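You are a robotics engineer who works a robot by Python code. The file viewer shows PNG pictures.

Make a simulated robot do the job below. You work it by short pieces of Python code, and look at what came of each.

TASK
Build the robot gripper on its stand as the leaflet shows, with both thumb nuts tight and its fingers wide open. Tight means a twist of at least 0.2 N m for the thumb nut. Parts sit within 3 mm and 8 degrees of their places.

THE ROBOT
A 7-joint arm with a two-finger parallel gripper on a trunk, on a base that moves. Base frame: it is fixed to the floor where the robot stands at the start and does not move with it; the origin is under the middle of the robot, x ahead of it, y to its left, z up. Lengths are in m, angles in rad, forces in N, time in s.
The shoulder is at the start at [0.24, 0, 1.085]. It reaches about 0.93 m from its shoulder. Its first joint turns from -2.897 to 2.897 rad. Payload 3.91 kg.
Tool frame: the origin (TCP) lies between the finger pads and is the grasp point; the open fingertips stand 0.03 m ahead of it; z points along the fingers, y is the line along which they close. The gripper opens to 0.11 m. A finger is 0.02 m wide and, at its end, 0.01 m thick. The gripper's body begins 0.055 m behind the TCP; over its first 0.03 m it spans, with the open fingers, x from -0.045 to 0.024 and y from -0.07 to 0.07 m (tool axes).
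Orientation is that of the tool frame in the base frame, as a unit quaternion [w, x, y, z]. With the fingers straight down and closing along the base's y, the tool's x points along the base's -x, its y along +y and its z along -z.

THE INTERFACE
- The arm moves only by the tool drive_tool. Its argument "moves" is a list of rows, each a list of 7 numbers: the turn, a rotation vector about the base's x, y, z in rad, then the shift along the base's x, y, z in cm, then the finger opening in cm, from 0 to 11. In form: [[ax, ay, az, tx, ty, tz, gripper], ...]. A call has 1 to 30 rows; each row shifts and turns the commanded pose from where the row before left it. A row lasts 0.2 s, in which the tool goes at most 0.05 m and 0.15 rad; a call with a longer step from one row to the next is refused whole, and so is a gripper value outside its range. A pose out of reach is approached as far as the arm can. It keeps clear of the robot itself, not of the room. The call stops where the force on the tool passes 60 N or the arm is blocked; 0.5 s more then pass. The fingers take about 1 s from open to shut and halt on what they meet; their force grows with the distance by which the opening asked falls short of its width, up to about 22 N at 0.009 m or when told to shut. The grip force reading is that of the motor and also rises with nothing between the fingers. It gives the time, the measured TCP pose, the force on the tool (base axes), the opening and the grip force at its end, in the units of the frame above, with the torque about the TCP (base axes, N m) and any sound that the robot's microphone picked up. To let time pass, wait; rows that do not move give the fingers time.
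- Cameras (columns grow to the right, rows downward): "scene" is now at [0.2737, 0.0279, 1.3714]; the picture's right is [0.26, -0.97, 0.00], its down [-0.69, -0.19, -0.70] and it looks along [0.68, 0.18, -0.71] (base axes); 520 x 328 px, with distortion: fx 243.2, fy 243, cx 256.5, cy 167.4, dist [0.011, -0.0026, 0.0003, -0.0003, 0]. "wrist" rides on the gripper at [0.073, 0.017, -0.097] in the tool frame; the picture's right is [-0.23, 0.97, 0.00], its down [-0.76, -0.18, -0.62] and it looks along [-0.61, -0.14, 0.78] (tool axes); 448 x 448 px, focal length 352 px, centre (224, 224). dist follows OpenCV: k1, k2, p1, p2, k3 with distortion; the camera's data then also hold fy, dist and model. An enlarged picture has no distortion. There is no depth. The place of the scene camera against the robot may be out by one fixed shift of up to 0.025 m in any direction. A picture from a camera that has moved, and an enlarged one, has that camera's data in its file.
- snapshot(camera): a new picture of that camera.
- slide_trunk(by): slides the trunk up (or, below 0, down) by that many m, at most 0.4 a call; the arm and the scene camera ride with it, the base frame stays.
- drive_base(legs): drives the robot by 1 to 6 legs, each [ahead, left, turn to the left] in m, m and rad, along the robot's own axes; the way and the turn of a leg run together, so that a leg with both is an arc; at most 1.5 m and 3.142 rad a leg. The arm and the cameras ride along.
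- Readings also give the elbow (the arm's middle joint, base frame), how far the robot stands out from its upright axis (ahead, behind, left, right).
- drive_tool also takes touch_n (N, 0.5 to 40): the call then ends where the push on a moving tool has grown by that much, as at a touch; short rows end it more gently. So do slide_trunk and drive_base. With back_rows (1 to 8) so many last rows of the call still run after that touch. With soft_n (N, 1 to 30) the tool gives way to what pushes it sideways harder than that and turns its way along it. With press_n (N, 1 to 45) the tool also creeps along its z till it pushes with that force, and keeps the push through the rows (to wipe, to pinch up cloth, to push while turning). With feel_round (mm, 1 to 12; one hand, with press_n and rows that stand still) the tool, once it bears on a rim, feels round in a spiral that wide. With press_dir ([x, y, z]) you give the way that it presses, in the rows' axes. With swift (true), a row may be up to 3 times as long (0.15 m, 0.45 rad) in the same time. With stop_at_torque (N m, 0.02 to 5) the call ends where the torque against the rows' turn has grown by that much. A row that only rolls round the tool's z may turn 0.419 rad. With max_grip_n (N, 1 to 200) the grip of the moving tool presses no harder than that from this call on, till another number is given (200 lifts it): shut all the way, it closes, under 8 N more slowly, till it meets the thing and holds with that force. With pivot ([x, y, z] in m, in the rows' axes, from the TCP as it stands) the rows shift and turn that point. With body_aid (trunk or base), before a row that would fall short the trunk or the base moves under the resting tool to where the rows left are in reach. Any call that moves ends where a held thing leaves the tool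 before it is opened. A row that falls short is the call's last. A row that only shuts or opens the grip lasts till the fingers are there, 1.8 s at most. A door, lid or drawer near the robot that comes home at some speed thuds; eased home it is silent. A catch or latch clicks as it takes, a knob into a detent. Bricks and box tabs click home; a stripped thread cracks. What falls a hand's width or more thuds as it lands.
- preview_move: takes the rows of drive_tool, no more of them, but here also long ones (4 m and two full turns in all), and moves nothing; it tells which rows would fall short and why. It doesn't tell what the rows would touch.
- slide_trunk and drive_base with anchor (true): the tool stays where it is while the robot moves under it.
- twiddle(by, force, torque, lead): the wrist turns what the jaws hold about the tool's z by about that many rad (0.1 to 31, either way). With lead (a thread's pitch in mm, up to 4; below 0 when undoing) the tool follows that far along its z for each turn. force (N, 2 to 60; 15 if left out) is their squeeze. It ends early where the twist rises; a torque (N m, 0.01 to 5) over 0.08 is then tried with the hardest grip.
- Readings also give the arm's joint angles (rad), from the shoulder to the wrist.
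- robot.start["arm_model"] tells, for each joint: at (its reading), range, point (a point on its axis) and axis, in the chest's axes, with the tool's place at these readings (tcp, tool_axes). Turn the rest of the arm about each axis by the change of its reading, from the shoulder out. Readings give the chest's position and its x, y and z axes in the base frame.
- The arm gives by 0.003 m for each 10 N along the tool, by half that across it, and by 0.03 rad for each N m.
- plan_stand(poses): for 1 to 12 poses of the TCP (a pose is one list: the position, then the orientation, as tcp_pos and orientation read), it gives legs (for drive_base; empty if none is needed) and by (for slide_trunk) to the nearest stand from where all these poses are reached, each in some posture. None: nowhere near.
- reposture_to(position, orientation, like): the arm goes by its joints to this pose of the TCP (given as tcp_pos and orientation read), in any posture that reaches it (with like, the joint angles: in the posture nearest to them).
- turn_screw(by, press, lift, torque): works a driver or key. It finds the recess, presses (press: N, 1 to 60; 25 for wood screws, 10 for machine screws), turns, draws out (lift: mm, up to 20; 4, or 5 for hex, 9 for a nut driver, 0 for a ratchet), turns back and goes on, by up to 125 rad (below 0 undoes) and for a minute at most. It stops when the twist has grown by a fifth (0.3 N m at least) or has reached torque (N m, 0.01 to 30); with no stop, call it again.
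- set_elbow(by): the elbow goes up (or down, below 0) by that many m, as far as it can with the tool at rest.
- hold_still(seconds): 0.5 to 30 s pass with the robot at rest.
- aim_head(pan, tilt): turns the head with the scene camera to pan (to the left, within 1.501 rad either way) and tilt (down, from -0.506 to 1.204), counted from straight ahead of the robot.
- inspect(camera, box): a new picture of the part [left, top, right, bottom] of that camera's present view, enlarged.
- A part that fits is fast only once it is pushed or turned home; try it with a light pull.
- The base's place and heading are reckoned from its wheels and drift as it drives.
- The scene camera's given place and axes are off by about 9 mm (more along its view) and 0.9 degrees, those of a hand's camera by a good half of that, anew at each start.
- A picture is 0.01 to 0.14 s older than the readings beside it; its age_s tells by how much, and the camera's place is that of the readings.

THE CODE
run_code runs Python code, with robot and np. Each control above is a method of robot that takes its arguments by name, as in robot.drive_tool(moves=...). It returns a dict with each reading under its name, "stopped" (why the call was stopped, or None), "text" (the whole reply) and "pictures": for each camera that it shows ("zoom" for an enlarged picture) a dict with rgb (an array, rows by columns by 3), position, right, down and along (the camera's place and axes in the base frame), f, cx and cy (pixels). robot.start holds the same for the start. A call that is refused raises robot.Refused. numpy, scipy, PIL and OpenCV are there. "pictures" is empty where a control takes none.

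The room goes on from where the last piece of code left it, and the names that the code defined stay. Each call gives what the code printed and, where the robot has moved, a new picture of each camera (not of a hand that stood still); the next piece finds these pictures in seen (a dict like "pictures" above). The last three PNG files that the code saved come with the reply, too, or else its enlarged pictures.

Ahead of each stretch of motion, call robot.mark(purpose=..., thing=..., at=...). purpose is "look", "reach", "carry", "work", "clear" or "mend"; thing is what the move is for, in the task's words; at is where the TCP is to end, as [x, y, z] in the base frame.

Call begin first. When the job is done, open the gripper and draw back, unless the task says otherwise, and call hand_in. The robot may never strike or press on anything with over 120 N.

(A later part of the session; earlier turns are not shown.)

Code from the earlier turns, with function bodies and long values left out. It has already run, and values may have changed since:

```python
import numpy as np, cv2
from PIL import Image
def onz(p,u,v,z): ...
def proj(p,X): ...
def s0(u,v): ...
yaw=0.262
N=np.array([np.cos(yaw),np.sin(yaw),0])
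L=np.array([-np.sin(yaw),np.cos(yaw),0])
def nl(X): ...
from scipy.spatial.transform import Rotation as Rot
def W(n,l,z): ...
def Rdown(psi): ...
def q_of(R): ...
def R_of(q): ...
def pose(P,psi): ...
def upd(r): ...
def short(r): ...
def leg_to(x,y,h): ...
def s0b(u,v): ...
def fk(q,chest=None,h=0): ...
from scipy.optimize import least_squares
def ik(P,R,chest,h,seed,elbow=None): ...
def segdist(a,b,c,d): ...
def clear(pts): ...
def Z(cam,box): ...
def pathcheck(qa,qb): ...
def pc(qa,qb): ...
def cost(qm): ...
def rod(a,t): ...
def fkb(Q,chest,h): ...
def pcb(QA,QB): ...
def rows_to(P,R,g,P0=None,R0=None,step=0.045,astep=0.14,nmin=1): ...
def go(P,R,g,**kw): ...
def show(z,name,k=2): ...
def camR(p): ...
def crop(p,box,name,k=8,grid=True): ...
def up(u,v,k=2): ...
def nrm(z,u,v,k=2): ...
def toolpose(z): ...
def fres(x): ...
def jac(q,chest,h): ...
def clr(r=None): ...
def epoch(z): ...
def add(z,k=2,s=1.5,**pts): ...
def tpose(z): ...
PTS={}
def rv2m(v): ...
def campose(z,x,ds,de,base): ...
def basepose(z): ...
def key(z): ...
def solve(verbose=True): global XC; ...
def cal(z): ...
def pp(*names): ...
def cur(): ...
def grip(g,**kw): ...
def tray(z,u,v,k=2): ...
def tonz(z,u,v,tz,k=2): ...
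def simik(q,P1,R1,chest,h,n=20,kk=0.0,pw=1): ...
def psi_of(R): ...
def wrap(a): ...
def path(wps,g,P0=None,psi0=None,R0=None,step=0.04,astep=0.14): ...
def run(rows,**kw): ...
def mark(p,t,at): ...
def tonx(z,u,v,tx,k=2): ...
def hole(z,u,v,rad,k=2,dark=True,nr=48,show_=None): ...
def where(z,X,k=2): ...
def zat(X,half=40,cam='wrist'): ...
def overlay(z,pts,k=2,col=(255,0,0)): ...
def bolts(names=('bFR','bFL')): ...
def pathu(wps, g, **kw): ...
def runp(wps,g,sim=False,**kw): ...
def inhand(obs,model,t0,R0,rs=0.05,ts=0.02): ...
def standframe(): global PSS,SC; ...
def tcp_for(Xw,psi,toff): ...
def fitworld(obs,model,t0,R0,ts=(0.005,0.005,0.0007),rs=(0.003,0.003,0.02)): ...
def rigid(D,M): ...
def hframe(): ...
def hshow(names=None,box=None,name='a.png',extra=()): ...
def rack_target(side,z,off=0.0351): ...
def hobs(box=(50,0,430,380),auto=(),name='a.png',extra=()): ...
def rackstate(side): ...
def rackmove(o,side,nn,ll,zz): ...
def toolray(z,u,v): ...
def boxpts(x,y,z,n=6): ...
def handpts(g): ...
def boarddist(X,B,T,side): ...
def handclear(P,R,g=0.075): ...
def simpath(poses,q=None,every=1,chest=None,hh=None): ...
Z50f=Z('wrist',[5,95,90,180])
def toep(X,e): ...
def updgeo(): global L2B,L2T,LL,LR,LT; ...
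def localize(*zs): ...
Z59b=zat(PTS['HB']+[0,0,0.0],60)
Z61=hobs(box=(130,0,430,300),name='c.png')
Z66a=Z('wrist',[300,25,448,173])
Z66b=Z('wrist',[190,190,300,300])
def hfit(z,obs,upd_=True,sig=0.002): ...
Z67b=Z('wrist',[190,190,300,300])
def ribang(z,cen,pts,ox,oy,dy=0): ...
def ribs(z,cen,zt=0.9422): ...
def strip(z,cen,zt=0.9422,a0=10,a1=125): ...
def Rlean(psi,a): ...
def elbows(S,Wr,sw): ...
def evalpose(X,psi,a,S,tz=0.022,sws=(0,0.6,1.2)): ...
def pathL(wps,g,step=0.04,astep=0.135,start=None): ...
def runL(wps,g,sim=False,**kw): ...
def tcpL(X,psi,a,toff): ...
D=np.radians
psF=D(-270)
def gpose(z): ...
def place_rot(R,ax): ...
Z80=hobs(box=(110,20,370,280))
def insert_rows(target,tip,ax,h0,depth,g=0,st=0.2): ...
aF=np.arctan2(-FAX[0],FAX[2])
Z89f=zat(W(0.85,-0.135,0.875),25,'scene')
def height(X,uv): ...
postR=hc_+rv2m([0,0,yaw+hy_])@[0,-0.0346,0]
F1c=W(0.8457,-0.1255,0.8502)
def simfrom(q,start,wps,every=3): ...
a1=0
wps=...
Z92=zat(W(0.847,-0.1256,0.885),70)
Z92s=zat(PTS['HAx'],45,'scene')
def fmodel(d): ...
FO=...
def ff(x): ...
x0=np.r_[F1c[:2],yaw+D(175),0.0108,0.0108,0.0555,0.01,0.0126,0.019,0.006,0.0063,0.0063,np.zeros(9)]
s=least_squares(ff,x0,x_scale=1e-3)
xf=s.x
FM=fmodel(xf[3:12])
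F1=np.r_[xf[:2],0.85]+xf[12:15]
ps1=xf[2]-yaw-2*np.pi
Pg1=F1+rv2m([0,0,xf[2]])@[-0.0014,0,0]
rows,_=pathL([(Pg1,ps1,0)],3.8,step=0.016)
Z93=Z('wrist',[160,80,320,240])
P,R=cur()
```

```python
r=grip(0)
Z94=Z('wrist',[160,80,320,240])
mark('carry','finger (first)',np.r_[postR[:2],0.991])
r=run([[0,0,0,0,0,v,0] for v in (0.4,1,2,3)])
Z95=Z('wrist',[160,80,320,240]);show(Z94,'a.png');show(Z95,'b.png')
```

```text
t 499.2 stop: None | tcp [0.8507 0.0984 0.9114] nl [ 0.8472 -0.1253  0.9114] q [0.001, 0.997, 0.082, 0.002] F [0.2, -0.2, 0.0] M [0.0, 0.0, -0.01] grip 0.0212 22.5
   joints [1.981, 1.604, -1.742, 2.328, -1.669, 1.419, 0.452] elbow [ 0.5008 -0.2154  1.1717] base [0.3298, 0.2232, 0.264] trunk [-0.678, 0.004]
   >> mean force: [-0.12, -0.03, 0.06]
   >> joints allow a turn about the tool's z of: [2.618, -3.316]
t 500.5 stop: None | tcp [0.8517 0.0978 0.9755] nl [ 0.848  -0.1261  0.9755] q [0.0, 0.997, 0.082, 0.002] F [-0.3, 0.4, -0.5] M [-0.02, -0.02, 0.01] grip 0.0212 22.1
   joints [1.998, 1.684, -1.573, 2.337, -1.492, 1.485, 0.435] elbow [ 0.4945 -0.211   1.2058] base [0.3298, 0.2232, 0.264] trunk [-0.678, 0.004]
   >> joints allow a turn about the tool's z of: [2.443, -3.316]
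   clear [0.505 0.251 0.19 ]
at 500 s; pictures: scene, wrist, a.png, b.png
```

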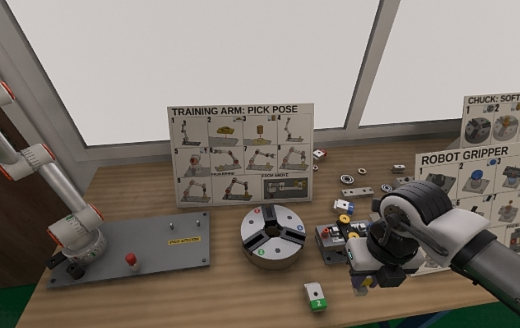

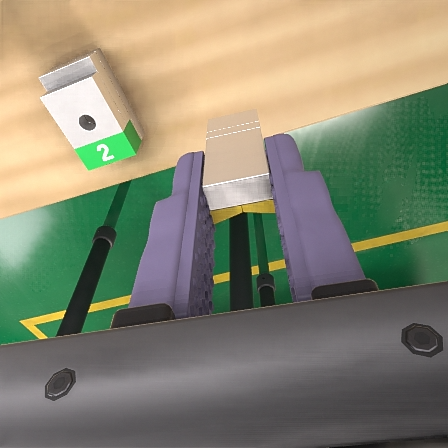

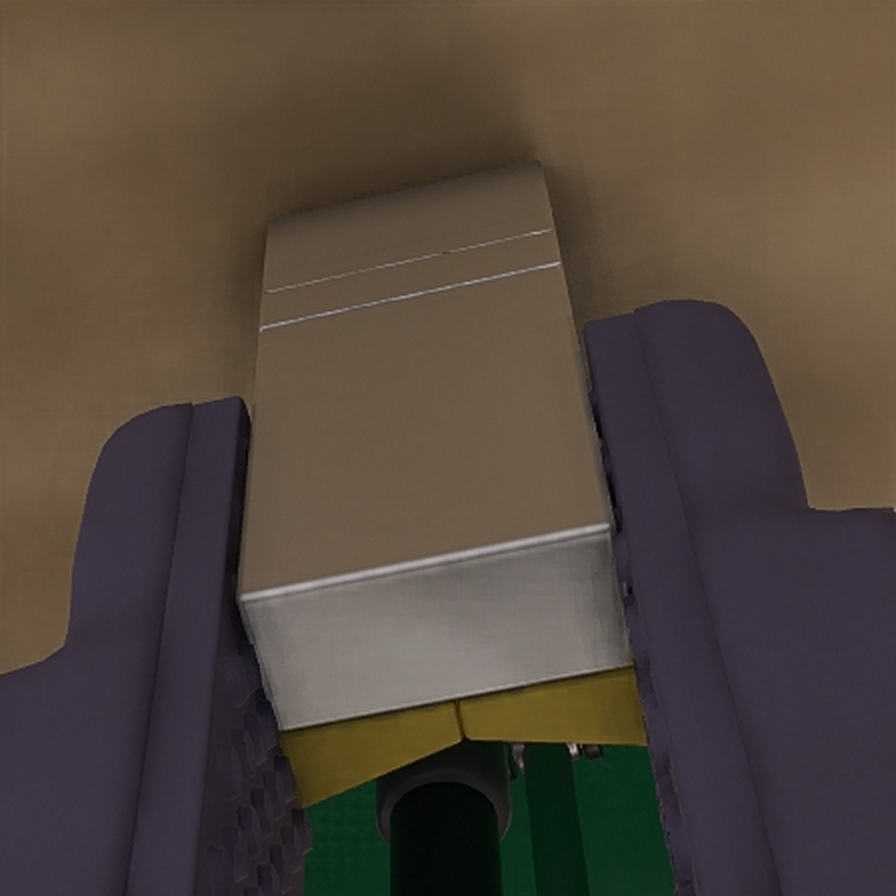

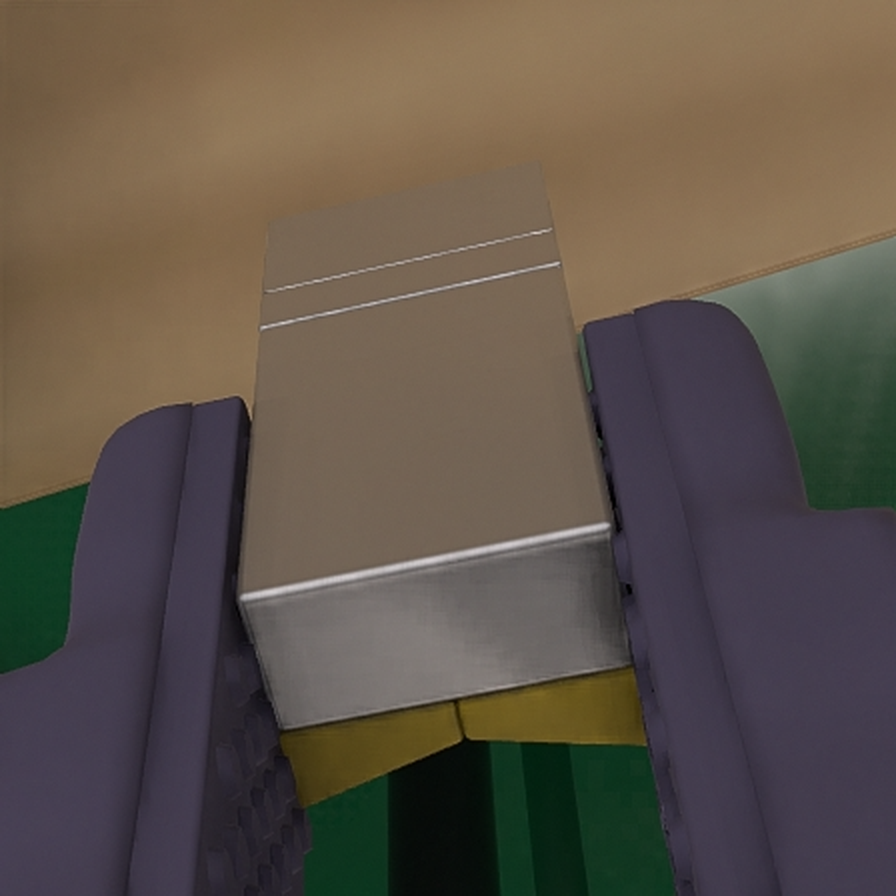

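```python
Pg,Rg=gpose(Z94);R0=Rg.as_matrix().T@rv2m([0,0,xf[2]])
ob=[(Z95,k,v) for k,v in dict(tbm=(239,598),tbp=(611,523),tfm=(281,731),tfp=(637,665),b2m=(260,328),b2p=(560,263),b1m=(264,293),b1p=(553,229),b0m=(269,221),b0p=(541,162)).items()]
tF,RF=inhand(ob,FM,np.array([-0.0017,0,0.061]),R0,rs=0.004,ts=0.003)
tF2,RF2=inhand(ob,FM,np.array([-0.0017,0,0.061]),R0,rs=0.05,ts=0.003)
def quad(z,uvs,zz,ref):
    X=np.array([onz(cal(z),*up(*uv),zz) for uv in uvs]);c=X.mean(0);e=np.roll(X,-1,0)-X
    ang=[(np.degrees(np.arctan2(v[1],v[0])-yaw)+45)%90-45 for v in e]
    print('centre',nl(c),'rel',np.round((nl(c)-nl(ref))[:2]*1000,2),'sides',np.round(np.linalg.norm(e,axis=1)*1000,1),'yaw',np.round(np.mean(ang),1));return c
hc_,hy_=hframe();print(nl(hc_),np.degrees(hy_))
for zz in (0.940,0.941,0.942):
    quad(Z59b,[(548,247),(728,368),(612,500),(438,385)],zz,hc_)
    quad(Z61,[(404,119),(523,74),(545,193),(431,234)],zz,hc_)
    quad(Z66b,[(368,337),(513,438),(382,543),(234,455)],zz,hc_)
    print('left');quad(Z66a,[(394,565),(502,680),(352,806),(241,703)],zz,hc_)
    quad(Z80,[(355,277),(459,256),(477,356),(372,376)],zz,hc_)
```

```text
inhand t [-0.0022 -0.0001  0.0615] rot [0.0014 0.0005 0.0003] res [-0.6  0.   1.   0.5 -0.6  0.1 -0.2 -0.6  0.8 -0.1 -0.1 -0.1  0.1 -0.2
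  0.   0.1  0.8  0.6 -1.1 -0.4]
inhand t [-0.0022 -0.0001  0.0615] rot [0.0016 0.0006 0.0007] res [-0.6  0.   1.   0.5 -0.5  0.1 -0.2 -0.5  0.8 -0.2 -0.1 -0.1  0.1 -0.2
 -0.   0.1  0.8  0.6 -1.2 -0.4]
[ 0.9785 -0.1594  0.9202] -0.011305941722246199
centre [ 0.979 -0.196  0.94 ] rel [  0.43 -36.62] sides [11.5 11.7 11.5 11.5] yaw 0.1
centre [ 0.9784 -0.1941  0.94  ] rel [ -0.12 -34.72] sides [11.9 11.5 12.1 11.6] yaw 0.3
centre [ 0.9796 -0.196   0.94  ] rel [  1.06 -36.67] sides [11.5 11.4 11.4 11.9] yaw -1.2
left
centre [ 0.9812 -0.1247  0.94  ] rel [ 2.63 34.68] sides [11.3 11.4 11.3 11.6] yaw -0.5
centre [ 0.9793 -0.1247  0.94  ] rel [ 0.74 34.63] sides [11.8 10.9 12.  10.9] yaw -0.8
centre [ 0.9788 -0.1954  0.941 ] rel [  0.25 -35.97] sides [11.4 11.6 11.4 11.4] yaw 0.1
centre [ 0.9785 -0.1944  0.941 ] rel [ -0.03 -34.99] sides [11.8 11.4 12.  11.5] yaw 0.3
centre [ 0.979  -0.1954  0.941 ] rel [  0.46 -35.98] sides [11.4 11.3 11.3 11.8] yaw -1.2
left
centre [ 0.9805 -0.1246  0.941 ] rel [ 2.01 34.79] sides [11.2 11.3 11.2 11.5] yaw -0.5
centre [ 0.9792 -0.1246  0.941 ] rel [ 0.67 34.76] sides [11.7 10.8 12.  10.8] yaw -0.8
centre [ 0.9786 -0.1947  0.942 ] rel [  0.08 -35.33] sides [11.3 11.6 11.3 11.3] yaw 0.1
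centre [ 0.9786 -0.1946  0.942 ] rel [  0.06 -35.25] sides [11.7 11.3 11.9 11.4] yaw 0.3
centre [ 0.9784 -0.1947  0.942 ] rel [ -0.15 -35.3 ] sides [11.3 11.2 11.2 11.7] yaw -1.2
left
centre [ 0.9799 -0.1245  0.942 ] rel [ 1.39 34.9 ] sides [11.1 11.2 11.1 11.4] yaw -0.5
centre [ 0.9791 -0.1245  0.942 ] rel [ 0.61 34.9 ] sides [11.6 10.8 11.9 10.8] yaw -0.8
at 500 s; pictures: none, as the robot has not moved
```

```python
def post(side):
    c,h=hframe();X=c+rv2m([0,0,yaw+h])@([0.0,-0.0353,0] if side<0 else [0.0005,0.035,0]);X[2]=0.9422;return X,yaw+h+(np.pi/2 if side<0 else -np.pi/2)
def toolfor(X,az,t,Rm):
    R=Rot.from_matrix(rv2m([0,0,az])@Rm.T);return X-R.apply(t),R
Xp,az=post(-1);Ph,Rh=toolfor(Xp+[0,0,0.005],az,tF,RF);psh=psi_of(Rh)-2*np.pi;print(nl(Ph),np.degrees(psh),np.degrees(Rh.apply([0,0,1])[:2]))
wps=[(W(0.862,-0.133,1.012),D(-200),0),(W(0.91,-0.16,1.03),D(-235),0),(W(0.968,-0.19,1.026),D(-265),0),(Ph,psh,0)]
rows=runL(wps,0,sim=2)
```

```text
[ 0.9786 -0.1966  1.0087] -630.1383739576781 [-0.0826 -0.2708]
[ 1.98  1.72 -1.52  2.3  -1.43  1.51  0.56] el [ 0.5  -0.21  1.22] tcp [ 0.855 -0.13   0.999] [0.506 0.252 0.188] hand L/main 0.285 0.119
[ 1.94  1.76 -1.49  2.24 -1.37  1.52  0.8 ] el [ 0.52 -0.21  1.24] tcp [ 0.872 -0.138  1.019] [0.501 0.243 0.177] hand L/main 0.273 0.105
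[ 1.88  1.78 -1.49  2.16 -1.35  1.52  1.04] el [ 0.54 -0.22  1.24] tcp [ 0.893 -0.15   1.028] [0.492 0.227 0.159] hand L/main 0.25 0.094
[ 1.82  1.8  -1.52  2.06 -1.35  1.51  1.28] el [ 0.56 -0.22  1.25] tcp [ 0.918 -0.164  1.03 ] [0.476 0.205 0.137] hand L/main 0.223 0.071
[ 1.72  1.8  -1.55  1.92 -1.35  1.51  1.5 ] el [ 0.6  -0.22  1.25] tcp [ 0.955 -0.184  1.027] [0.447 0.174 0.109] hand L/main 0.192 0.045
[ 1.68  1.81 -1.58  1.87 -1.35  1.5   1.75] el [ 0.61 -0.22  1.25] tcp [ 0.968 -0.19   1.026] [0.437 0.163 0.1  ] hand L/main 0.18 0.053
[ 1.68  1.82 -1.59  1.87 -1.34  1.48  2.02] el [ 0.61 -0.22  1.25] tcp [ 0.97  -0.191  1.024] [0.438 0.161 0.1  ] hand L/main 0.182 0.053
[ 1.67  1.83 -1.6   1.86 -1.33  1.47  2.28] el [ 0.61 -0.22  1.26] tcp [ 0.971 -0.192  1.023] [0.438 0.16  0.099] hand L/main 0.188 0.038
[ 1.67  1.84 -1.61  1.86 -1.32  1.46  2.54] el [ 0.61 -0.22  1.26] tcp [ 0.972 -0.192  1.022] [0.439 0.158 0.098] hand L/main 0.197 0.029
[ 1.67  1.85 -1.63  1.86 -1.31  1.44  2.81] el [ 0.61 -0.22  1.26] tcp [ 0.972 -0.193  1.021] [0.44  0.157 0.098] hand L/main 0.208 0.03
[ 1.61  2.13 -1.86  1.85 -1.08  1.18  2.97] el [ 0.63 -0.18  1.35] tcp [ 0.973 -0.193  1.02 ] [0.472 0.155 0.097] hand L/main 0.214 0.03
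[ 1.54  2.15 -2.02  1.66 -0.95  1.15  3.  ] el [ 0.65 -0.18  1.35] tcp [ 0.981 -0.252  1.014] [0.457 0.119 0.038] hand L/main 0.202 0.025
[ 1.32  2.1  -2.32  1.33 -0.75  1.12  3.  ] el [ 0.72 -0.18  1.33] tcp [ 1.016 -0.319  0.983] [0.393 0.074 0.015] hand L/main 0.19 0.031
[ 1.    2.02 -2.57  0.95 -0.34  1.15  3.  ] el [ 0.81 -0.14  1.3 ] tcp [ 1.137 -0.298  0.994] [0.319 0.1   0.087] hand L/main 0.179 0.041
[ 1.2   1.93 -2.57  0.61 -0.46  1.49  3.  ] el [ 0.76 -0.19  1.26] tcp [ 0.974 -0.453  1.032] [0.328 0.136 0.06 ] hand L/main 0.172 0.042
[ 0.79  1.85 -2.57  0.26  2.86  1.9   3.  ] el [ 0.88 -0.11  1.24] tcp [ 1.055 -0.332  1.47 ] [0.266 0.158 0.21 ] hand L/main 0.17 0.049
[-2.86 -1.13  2.57  0.2   2.85  2.01  2.87] el [0.94 0.06 1.04] tcp [ 1.137 -0.134  0.817] [0.348 0.33  0.291] hand L/main 0.169 0.05
[-2.86 -1.15 -2.57  0.2   2.86  1.98  2.94] el [0.93 0.02 1.05] tcp [ 1.16  -0.004  0.773] [0.312 0.276 0.348] hand L/main 0.169 0.044
[-2.86 -1.15 -0.79  0.2   0.76  1.98  2.95] el [0.91 0.02 1.  ] tcp [ 1.05  -0.041  0.711] [0.313 0.282 0.339] hand L/main 0.173 0.038
[-2.79 -1.15  2.    0.22 -2.    1.29  3.  ] el [0.94 0.04 1.03] tcp [ 1.259 -0.02   0.698] [0.336 0.317 0.4  ] hand L/main 0.182 0.031
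[-2.77 -1.15  1.69  0.22 -1.7   1.26  3.  ] el [0.93 0.04 1.02] tcp [ 1.244 -0.015  0.678] [0.337 0.319 0.405] hand L/main 0.178 0.022
[-2.77 -1.15  1.59  0.22 -1.59  1.25  3.  ] el [0.93 0.04 1.02] tcp [ 1.239 -0.013  0.67 ] [0.338 0.32  0.406] hand L/main 0.179 0.023
[-2.77 -1.13  1.53  0.22 -1.54  0.79  3.  ] el [0.93 0.05 1.01] tcp [ 1.316 -0.024  0.662] [0.34  0.322 0.411] hand L/main 0.184 0.025
[-2.77 -1.13  1.5   0.22 -1.51  1.42  3.  ] el [0.93 0.05 1.01] tcp [ 1.19  -0.003  0.659] [0.34  0.322 0.411] hand L/main 0.188 0.02
[-2.77 -1.13  1.28  0.22 -1.57  0.61  3.  ] el [0.92 0.05 1.  ] tcp [ 1.325 -0.063  0.654] [0.339 0.322 0.411] hand L/main 0.18 0.024
[-2.77 -1.12  1.34  0.22 -1.63  0.74  3.  ] el [0.92 0.05 1.  ] tcp [ 1.302 -0.064  0.645] [0.339 0.322 0.411] hand L/main 0.171 0.002
[-2.77 -1.11  1.38  0.22 -1.67  0.78  3.  ] el [0.92 0.05 1.  ] tcp [ 1.295 -0.064  0.642] [0.339 0.322 0.411] hand L/main 0.166 0.004
[-2.77 -1.11  1.4   0.22 -1.69  0.8   3.  ] el [0.92 0.05 1.  ] tcp [ 1.29  -0.064  0.641] [0.339 0.322 0.411] hand L/main 0.166 0.005
[-2.77 -1.11  1.42  0.22 -1.7   0.8   3.  ] el [0.92 0.05 1.  ] tcp [ 1.29  -0.064  0.641] [0.339 0.322 0.411] hand L/main 0.165 0.025
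[-2.77 -1.11  1.42  0.22 -1.7   0.8   3.  ] el [0.92 0.05 1.  ] tcp [ 1.29  -0.064  0.641] [0.339 0.322 0.411] hand L/main 0.166 0.036
worst-case forearm [0.251 0.252 0.249 0.243 0.235 0.227 0.217 0.205 0.189 0.174 0.165 0.163
 0.162 0.161 0.161 0.16  0.159 0.158 0.157 0.157 0.156 0.155 0.155 0.154
 0.153 0.153 0.152 0.152 0.151 0.151 0.15  0.15  0.149 0.149 0.148 0.148
 0.148 0.147 0.147 0.146 0.146 0.146 0.146 0.145 0.145 0.145 0.145 0.144
 0.144 0.144 0.144 0.144 0.144 0.144 0.144 0.144 0.144 0.143 0.143]
58 would fall short: row 22, 23, 24, 25, 26, 27, 28, 29, 30 (row 22: the arm would meet the robot's body; short by 0.001 m and 0.14 rad; another posture of the arm reaches the last pose; with body_aid the robot looks for a place from which the rows are in reach)
at 500 s; pictures: scene, wrist
```

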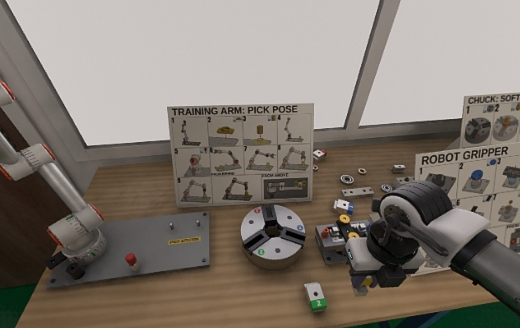

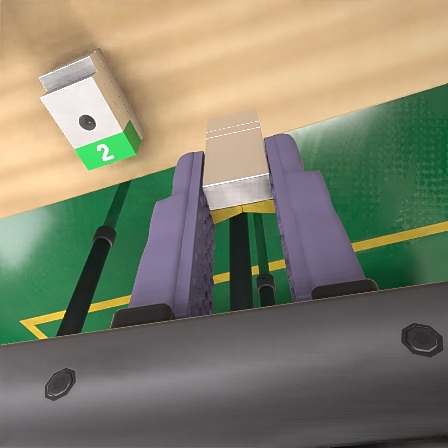

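```python
psh=D(-270)+wrap(psi_of(Rh)-D(-270));print(np.degrees(psh))
wps=[(W(0.86,-0.131,1.012),D(-203),0),(W(0.905,-0.156,1.03),D(-242),0),(W(0.966,-0.19,1.027),D(-268),0),(Ph,psh,0)]
rows=runL(wps,0,sim=1)
```

```text
-270.1383739576781
[ 1.99  1.71 -1.53  2.31 -1.44  1.5   0.55] el [ 0.5  -0.21  1.22] tcp [ 0.852 -0.128  0.994] [0.507 0.253 0.189] hand L/main 0.285 0.12
[ 1.97  1.74 -1.5   2.29 -1.4   1.52  0.67] el [ 0.51 -0.21  1.23] tcp [ 0.858 -0.13   1.009] [0.507 0.253 0.188] hand L/main 0.287 0.116
[ 1.96  1.75 -1.49  2.27 -1.38  1.52  0.79] el [ 0.51 -0.21  1.23] tcp [ 0.864 -0.133  1.015] [0.506 0.25  0.185] hand L/main 0.28 0.113
[ 1.94  1.77 -1.49  2.24 -1.37  1.51  0.91] el [ 0.52 -0.21  1.24] tcp [ 0.871 -0.136  1.021] [0.503 0.246 0.18 ] hand L/main 0.272 0.111
[ 1.92  1.78 -1.49  2.21 -1.35  1.51  1.03] el [ 0.52 -0.21  1.24] tcp [ 0.878 -0.14   1.025] [0.501 0.24  0.174] hand L/main 0.263 0.108
[ 1.9   1.79 -1.49  2.18 -1.35  1.51  1.14] el [ 0.53 -0.21  1.25] tcp [ 0.887 -0.146  1.028] [0.497 0.233 0.166] hand L/main 0.253 0.101
[ 1.87  1.8  -1.5   2.14 -1.34  1.51  1.26] el [ 0.54 -0.22  1.25] tcp [ 0.896 -0.151  1.03 ] [0.491 0.225 0.158] hand L/main 0.243 0.093
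[ 1.85  1.8  -1.51  2.1  -1.34  1.51  1.37] el [ 0.55 -0.22  1.25] tcp [ 0.908 -0.157  1.03 ] [0.484 0.215 0.148] hand L/main 0.232 0.085
[ 1.81  1.81 -1.52  2.05 -1.34  1.5   1.48] el [ 0.56 -0.22  1.25] tcp [ 0.921 -0.165  1.03 ] [0.476 0.203 0.136] hand L/main 0.22 0.077
[ 1.77  1.81 -1.54  2.   -1.34  1.5   1.59] el [ 0.58 -0.22  1.25] tcp [ 0.936 -0.174  1.029] [0.464 0.19  0.123] hand L/main 0.208 0.069
[ 1.72  1.81 -1.56  1.92 -1.34  1.5   1.69] el [ 0.6  -0.22  1.25] tcp [ 0.956 -0.185  1.028] [0.448 0.173 0.108] hand L/main 0.191 0.059
[ 1.65  1.78 -1.6   1.84 -1.38  1.49  1.75] el [ 0.62 -0.22  1.24] tcp [ 0.979 -0.197  1.009] [0.422 0.144 0.093] hand L/main 0.166 0.036
worst-case forearm [0.251 0.253 0.253 0.25  0.246 0.24  0.233 0.225 0.215 0.203 0.19  0.173
 0.143]
12 every row is in reach
at 500 s; pictures: scene, wrist
```

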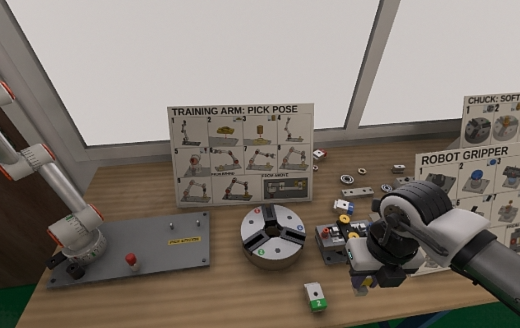

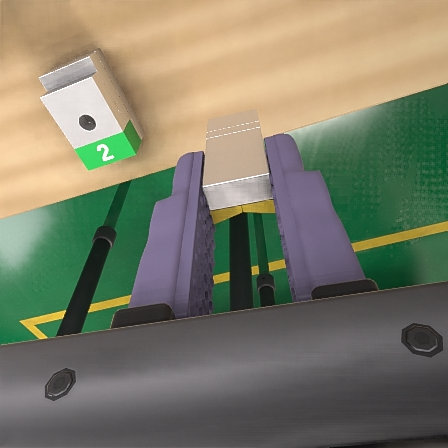

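```python
r=runL(wps,0)
Z96=hobs(box=(110,0,370,260))
P,R=cur();Xp,az=post(-1)
Z96s=zat(Xp,22,'scene');Image.fromarray(overlay(Z96s,[Xp+rv2m([0,0,az])@[sx*0.0059,sy*0.0059,0] for sx in(1,-1) for sy in (1,-1)]+[P+R.apply(RF@FM[k]+tF) for k in('b0m','b0p','f0m','f0p')])).save('b.png')
```

```text
t 503.3 stop: None | tcp [0.9966 0.065  1.0092] nl [ 0.9794 -0.1954  1.0092] q [-0.003, 0.791, -0.611, 0.001] F [1.0, -0.2, -0.5] M [-0.02, -0.02, -0.02] grip 0.0212 21.7
   joints [1.651, 1.813, -1.634, 1.838, -1.349, 1.443, 1.742] elbow [ 0.6175 -0.221   1.2481] base [0.3298, 0.2232, 0.264] trunk [-0.678, 0.004]
   >> joints allow a turn about the tool's z of: [1.222, -4.712]
   clear [0.428 0.143 0.095]
{'HR': (535, 840), 'HB': (402, 226), 'HAx': (482, 608), 'SF': (655, 618), 'SB': (325, 681), 'CFL': (690, 856), 'CBL': (402, 903), 'CFR': (606, 82), 'CBR': (173, 194), 'PFL': (641, 764), 'PBL': (408, 805), 'PFR': (577, 294), 'PBR': (278, 364)}
at 503 s; pictures: scene, wrist, a.png, b.png
```

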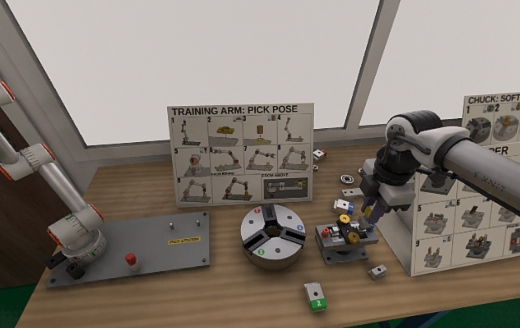

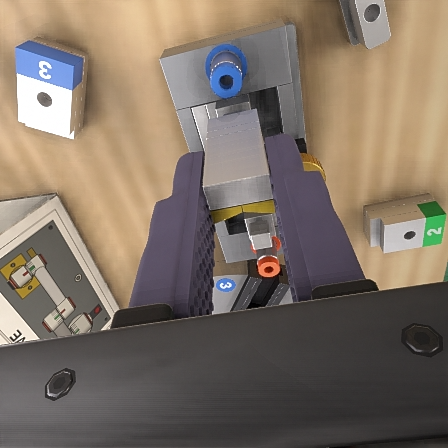

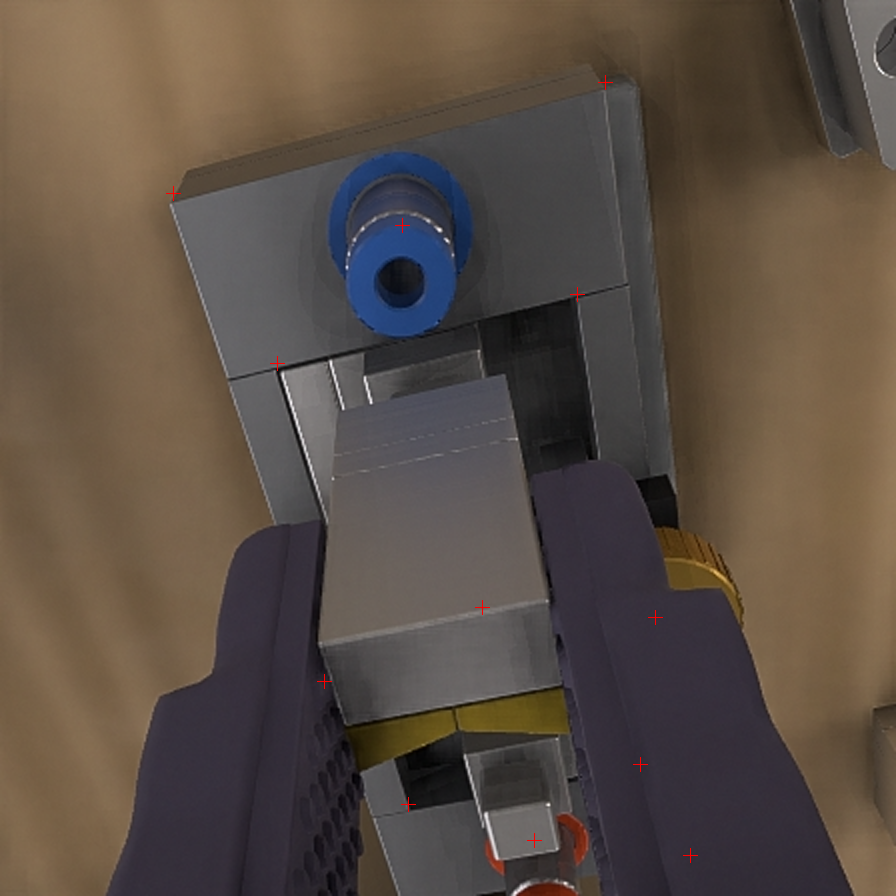

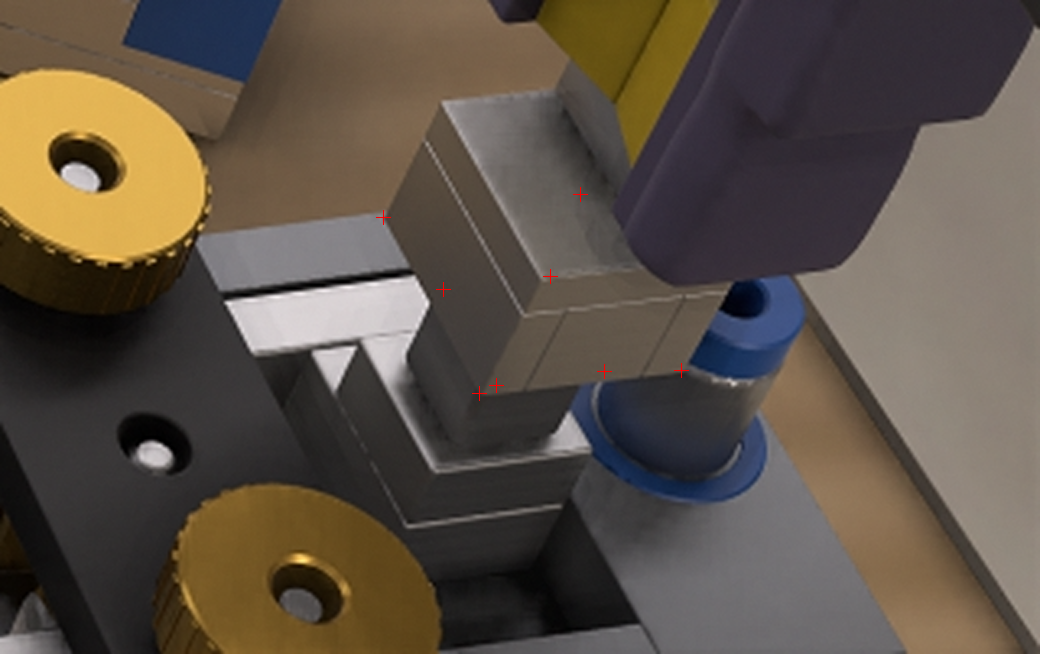

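```python
x=hfit(Z96,[(Z96,'CBR',(171,204)),(Z96,'CFR',(604,89)),(Z96,'PBR',(277,370)),(Z96,'PFR',(577,297)),(Z96,'PBL',(408,809))])
P,R=cur();Xp,az=post(-1);bot=P+R.apply(tF);Rm=R.as_matrix()@RF
print('bottom',nl(bot),'d',np.round((nl(Xp)-nl(bot))*1000,2),'rot err',np.degrees(Rot.from_matrix(rv2m([0,0,az])@Rm.T).as_rotvec()))
Z96b=Z('wrist',[185,70,285,170])
sh=[Xp+rv2m([0,0,az])@[sx*0.0083,sy*0.0085,-0.0132] for sx in(-1,) for sy in (1,-1)]+[Xp+rv2m([0,0,az])@[sx*0.0059,sy*0.0059,-0.0132] for sx in(-1,) for sy in (1,-1)]
Image.fromarray(overlay(Z96b,sh+[P+R.apply(RF@FM[k]+tF) for k in('b0m','b0p')]+[PTS['PBR'],PTS['PFR']])).save('a.png');print([where(Z96b,s_) for s_ in sh])
```

```text
hfit [-0.01  0.13  4.28  0.06 -0.53 -0.37 -0.05  0.5   0.  ] [ 0.  -1.8 -0.6 -0.4  0.3 -0.4 -0.7  2.6  1.5 -0. ]
bottom [ 0.9791 -0.1946  0.9474] d [-0.45  0.08 -5.18] rot err [-0.471   0.2892  0.4232]
[array([588.5144, 275.8747]), array([282.0082, 347.5714]), array([549.6462, 329.7619]), array([338.6131, 378.6731])]
at 503 s; pictures: a.png
```

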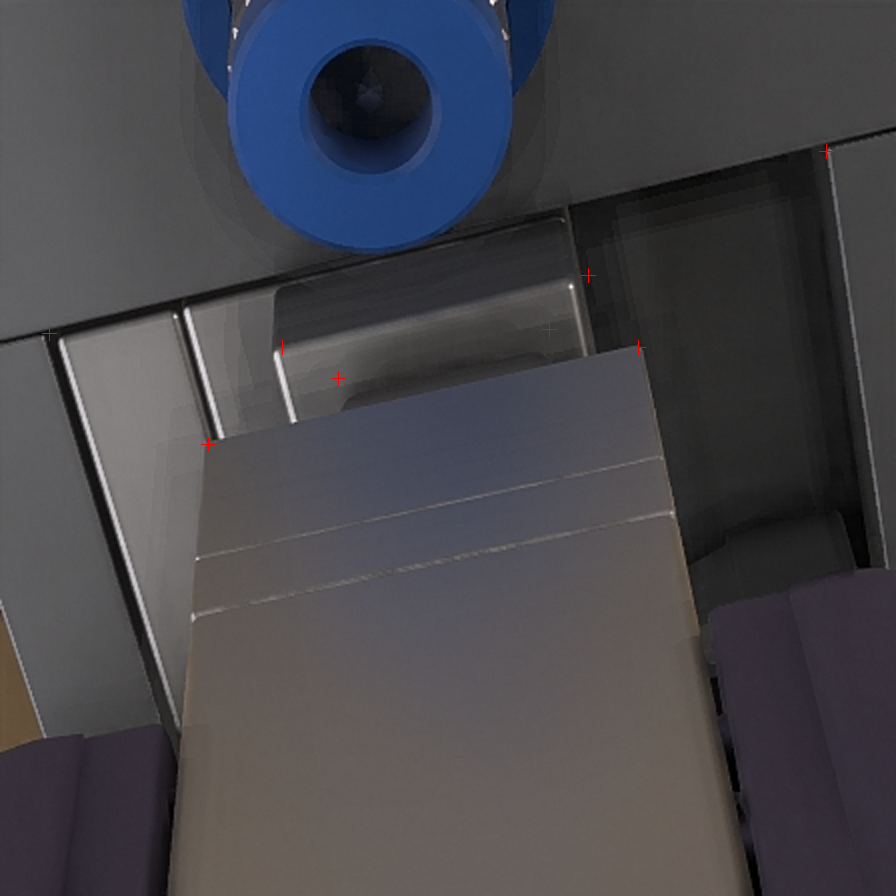

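```python
c0,h0=hframe()
def rel(X): return np.round((rv2m([0,0,-yaw])@(X-c0))[:2]*1000,2)
for zz in (0.929,0.930,0.931):
    print(zz)
    print(' 59b',[rel(onz(cal(Z59b),*up(*uv),zz)) for uv in [(597,77),(837,252),(431,289)]])
    print(' 61 ',[rel(onz(cal(Z61),*up(*uv),zz)) for uv in [(357,71),(516,13),(399,238)]])
    print(' 67b',[rel(onz(cal(Z67b),*up(*uv),zz)) for uv in [(311,182),(525,317)]])
    print(' 96b',[rel(onz(cal(Z96b),*up(*uv),zz)) for uv in [(273,351),(576,281)]],'post base',[rel(onz(cal(Z96b),*up(*uv),zz)) for uv in [(342,403),(547,354)]])
    print(' 80 ',[rel(onz(cal(Z80),*up(*uv),zz)) for uv in [(348,269),(486,238),(512,387),(375,418)]])
print(rel(Xp),np.degrees(h0))
```

```text
0.929
 59b [array([ -7.55, -26.7 ]), array([  8.92, -26.71]), array([ -7.6 , -44.62])]
 61  [array([  8.93, -44.22]), array([ -8.  , -43.96]), array([  9.11, -26.26])]
 67b [array([ -7.83, -26.71]), array([  8.49, -26.4 ])]
 96b [array([  9.2 , -43.49]), array([ -7.62, -43.51])] post base [array([  6.2, -39.8]), array([ -5.34, -39.94])]
 80  [array([ 8.38, 25.95]), array([-8.49, 25.94]), array([-8.53, 43.45]), array([ 8.56, 43.77])]
0.93
 59b [array([ -7.65, -26.18]), array([  8.69, -26.19]), array([ -7.7 , -43.97])]
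 61  [array([  8.94, -44.39]), array([ -7.85, -44.13]), array([  9.12, -26.58])]
 67b [array([ -8.31, -26.14]), array([  7.88, -25.84])]
 96b [array([  9.09, -43.86]), array([ -7.63, -43.88])] post base [array([  6.11, -40.18]), array([ -5.37, -40.32])]
 80  [array([ 8.27, 26.13]), array([-8.49, 26.12]), array([-8.53, 43.51]), array([ 8.45, 43.83])]
0.931
 59b [array([ -7.76, -25.65]), array([  8.47, -25.67]), array([ -7.8 , -43.31])]
 61  [array([  8.95, -44.56]), array([ -7.71, -44.3 ]), array([  9.13, -26.89])]
 67b [array([ -8.79, -25.58]), array([  7.27, -25.27])]
 96b [array([  8.97, -44.22]), array([ -7.65, -44.24])] post base [array([  6.01, -40.57]), array([ -5.39, -40.71])]
 80  [array([ 8.16, 26.31]), array([-8.48, 26.3 ]), array([-8.53, 43.57]), array([ 8.34, 43.89])]
[  0.14 -35.3 ] 0.2340166785206786
at 503 s; pictures: none, as the robot has not moved
```

```python
dd=-0.0003*N+0.0001*L
rows=[[0,0,0,dd[0]*100,dd[1]*100,-0.2,0]]+[[0,0,0,0,0,-0.2,0]]*9
r=run(rows,touch_n=5)
P,R=cur();print('bottom',nl(P+R.apply(tF)),nl(Xp))
Z97=hobs(box=(110,0,370,260))
Z97s=zat(Xp,22,'scene');show(Z97s,'b.png')
```

```text
t 506.1 stop: stopped in row 10: the force on the tool changed by as much as was asked; the commanded pose now lies on the row's line, as far along as the tool got | tcp [0.9951 0.065  0.9896] nl [ 0.978  -0.195   0.9896] q [-0.002, 0.792, -0.611, 0.002] F [-0.2, 0.8, 0.9] M [-0.05, -0.03, -0.01] grip 0.0212 22.3
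   joints [1.648, 1.794, -1.663, 1.845, -1.377, 1.419, 1.749] elbow [ 0.6201 -0.2224  1.2406] base [0.3298, 0.2232, 0.264] trunk [-0.68, 0.002]
   >> joints allow a turn about the tool's z of: [1.222, -4.712]
   >> heard: snap
   >> stopped in row 10: the force on the tool changed by as much as was asked; the commanded pose now lies on the row's line, as far along as the tool got
   clear [0.423 0.133 0.095]
bottom [ 0.979  -0.1929  0.9295] [ 0.9787 -0.1945  0.9422]
{'HR': (542, 903), 'HB': (397, 258), 'HAx': (485, 665), 'SF': (674, 680), 'SB': (315, 747), 'CFL': (707, 918), 'CBL': (400, 967), 'CFR': (621, 101), 'CBR': (145, 225), 'PFL': (655, 824), 'PBL': (407, 867), 'PFR': (588, 331), 'PBR': (262, 407)}
at 506 s; pictures: scene, wrist, a.png, b.png
```

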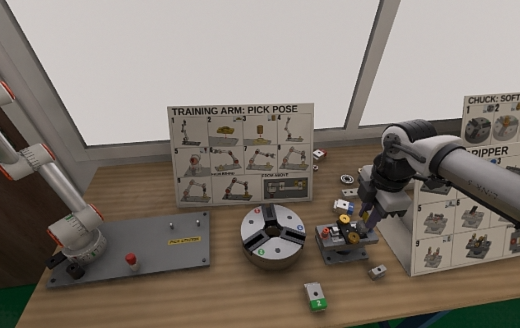

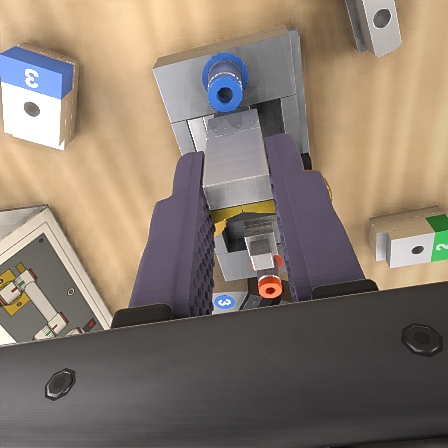

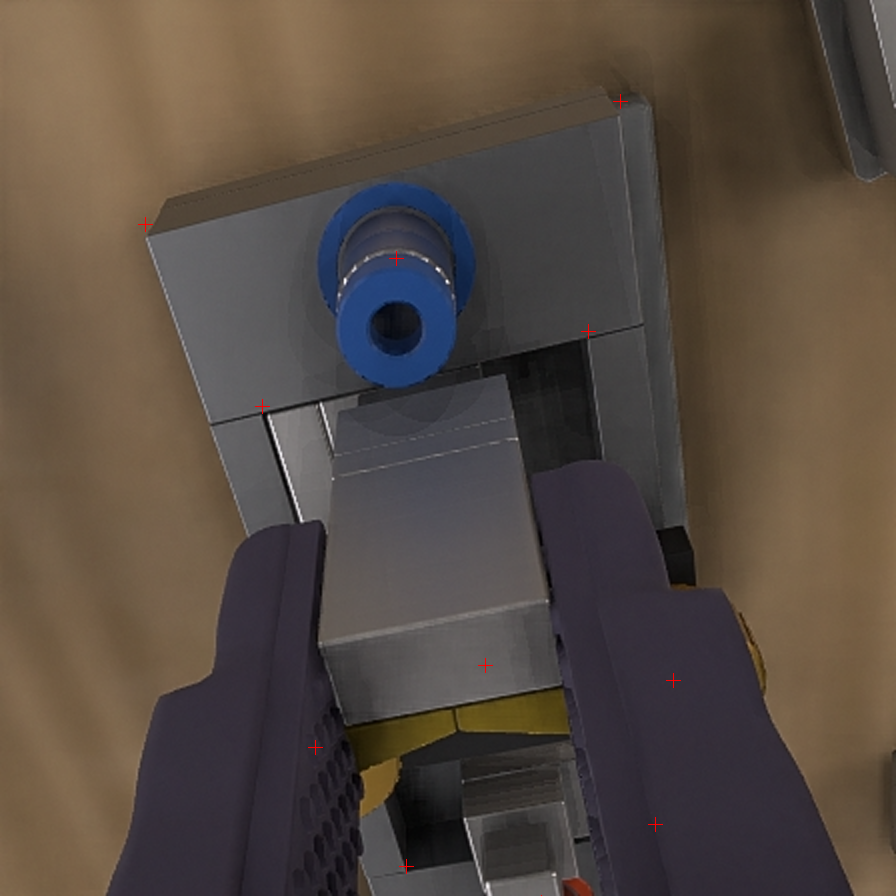

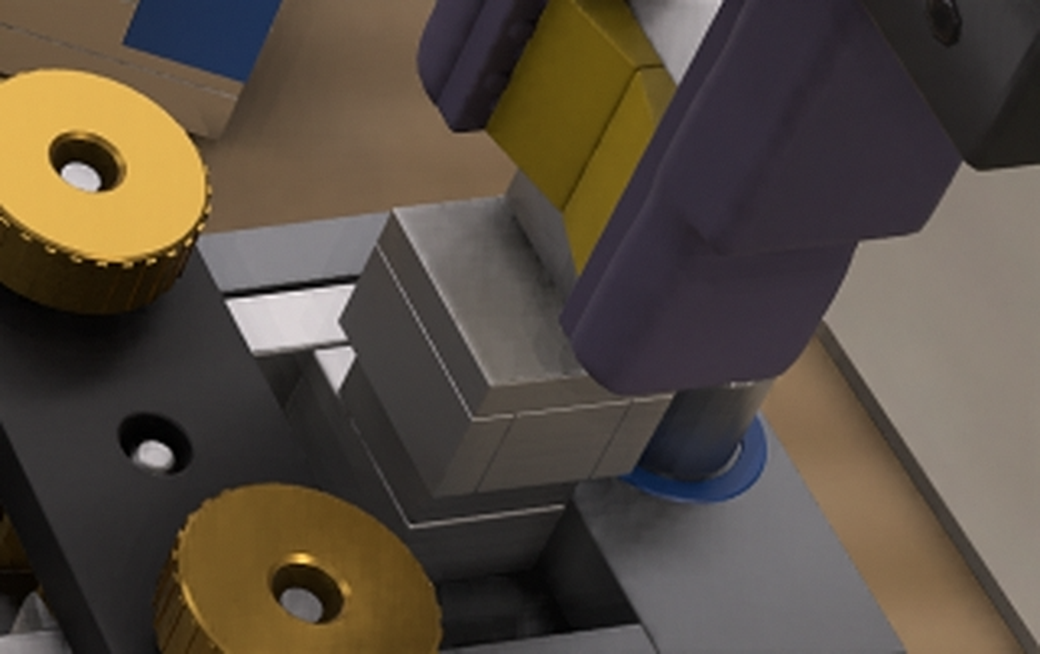

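```python
P,R=cur();mark('work','finger (first)',P)
r=run([[0,0,0,0,0,-0.08,0]]*3+[[0,0,0,0,0,0,0]]*2,touch_n=8)
r=run([[0,0,0,0,0,0.085,0]]*5+[[0,0,0,0,0,0,0]]*3,touch_n=10)
Z98s=zat(Xp,22,'scene');show(Z98s,'b.png')
```

```text
t 507.2 stop: None | tcp [0.9951 0.065  0.9895] nl [ 0.978  -0.195   0.9895] q [-0.001, 0.792, -0.611, 0.001] F [-0.5, -0.1, 4.7] M [-0.02, 0.03, -0.01] grip 0.0212 21.6
   joints [1.648, 1.794, -1.663, 1.845, -1.379, 1.419, 1.749] elbow [ 0.6187 -0.2259  1.2412] base [0.3298, 0.2232, 0.264] trunk [-0.68, 0.002]
   >> mean force: [-0.32, 0.18, 4.64]
   >> joints allow a turn about the tool's z of: [1.222, -4.712]
   clear [0.423 0.133 0.095]
t 509.0 stop: None | tcp [0.9953 0.0651 0.9899] nl [ 0.9782 -0.1949  0.9899] q [0.0, 0.792, -0.61, 0.001] F [-0.4, 1.3, -6.0] M [-0.14, 0.08, 0.04] grip 0.0212 22.3
   joints [1.648, 1.798, -1.663, 1.847, -1.377, 1.421, 1.751] elbow [ 0.6193 -0.2237  1.2429] base [0.3298, 0.2232, 0.264] trunk [-0.68, 0.002]
   >> mean force: [-0.06, 0.89, -4.68]
   >> joints allow a turn about the tool's z of: [1.222, -4.712]
   clear [0.423 0.134 0.095]
at 509 s; pictures: scene, wrist, b.png
```

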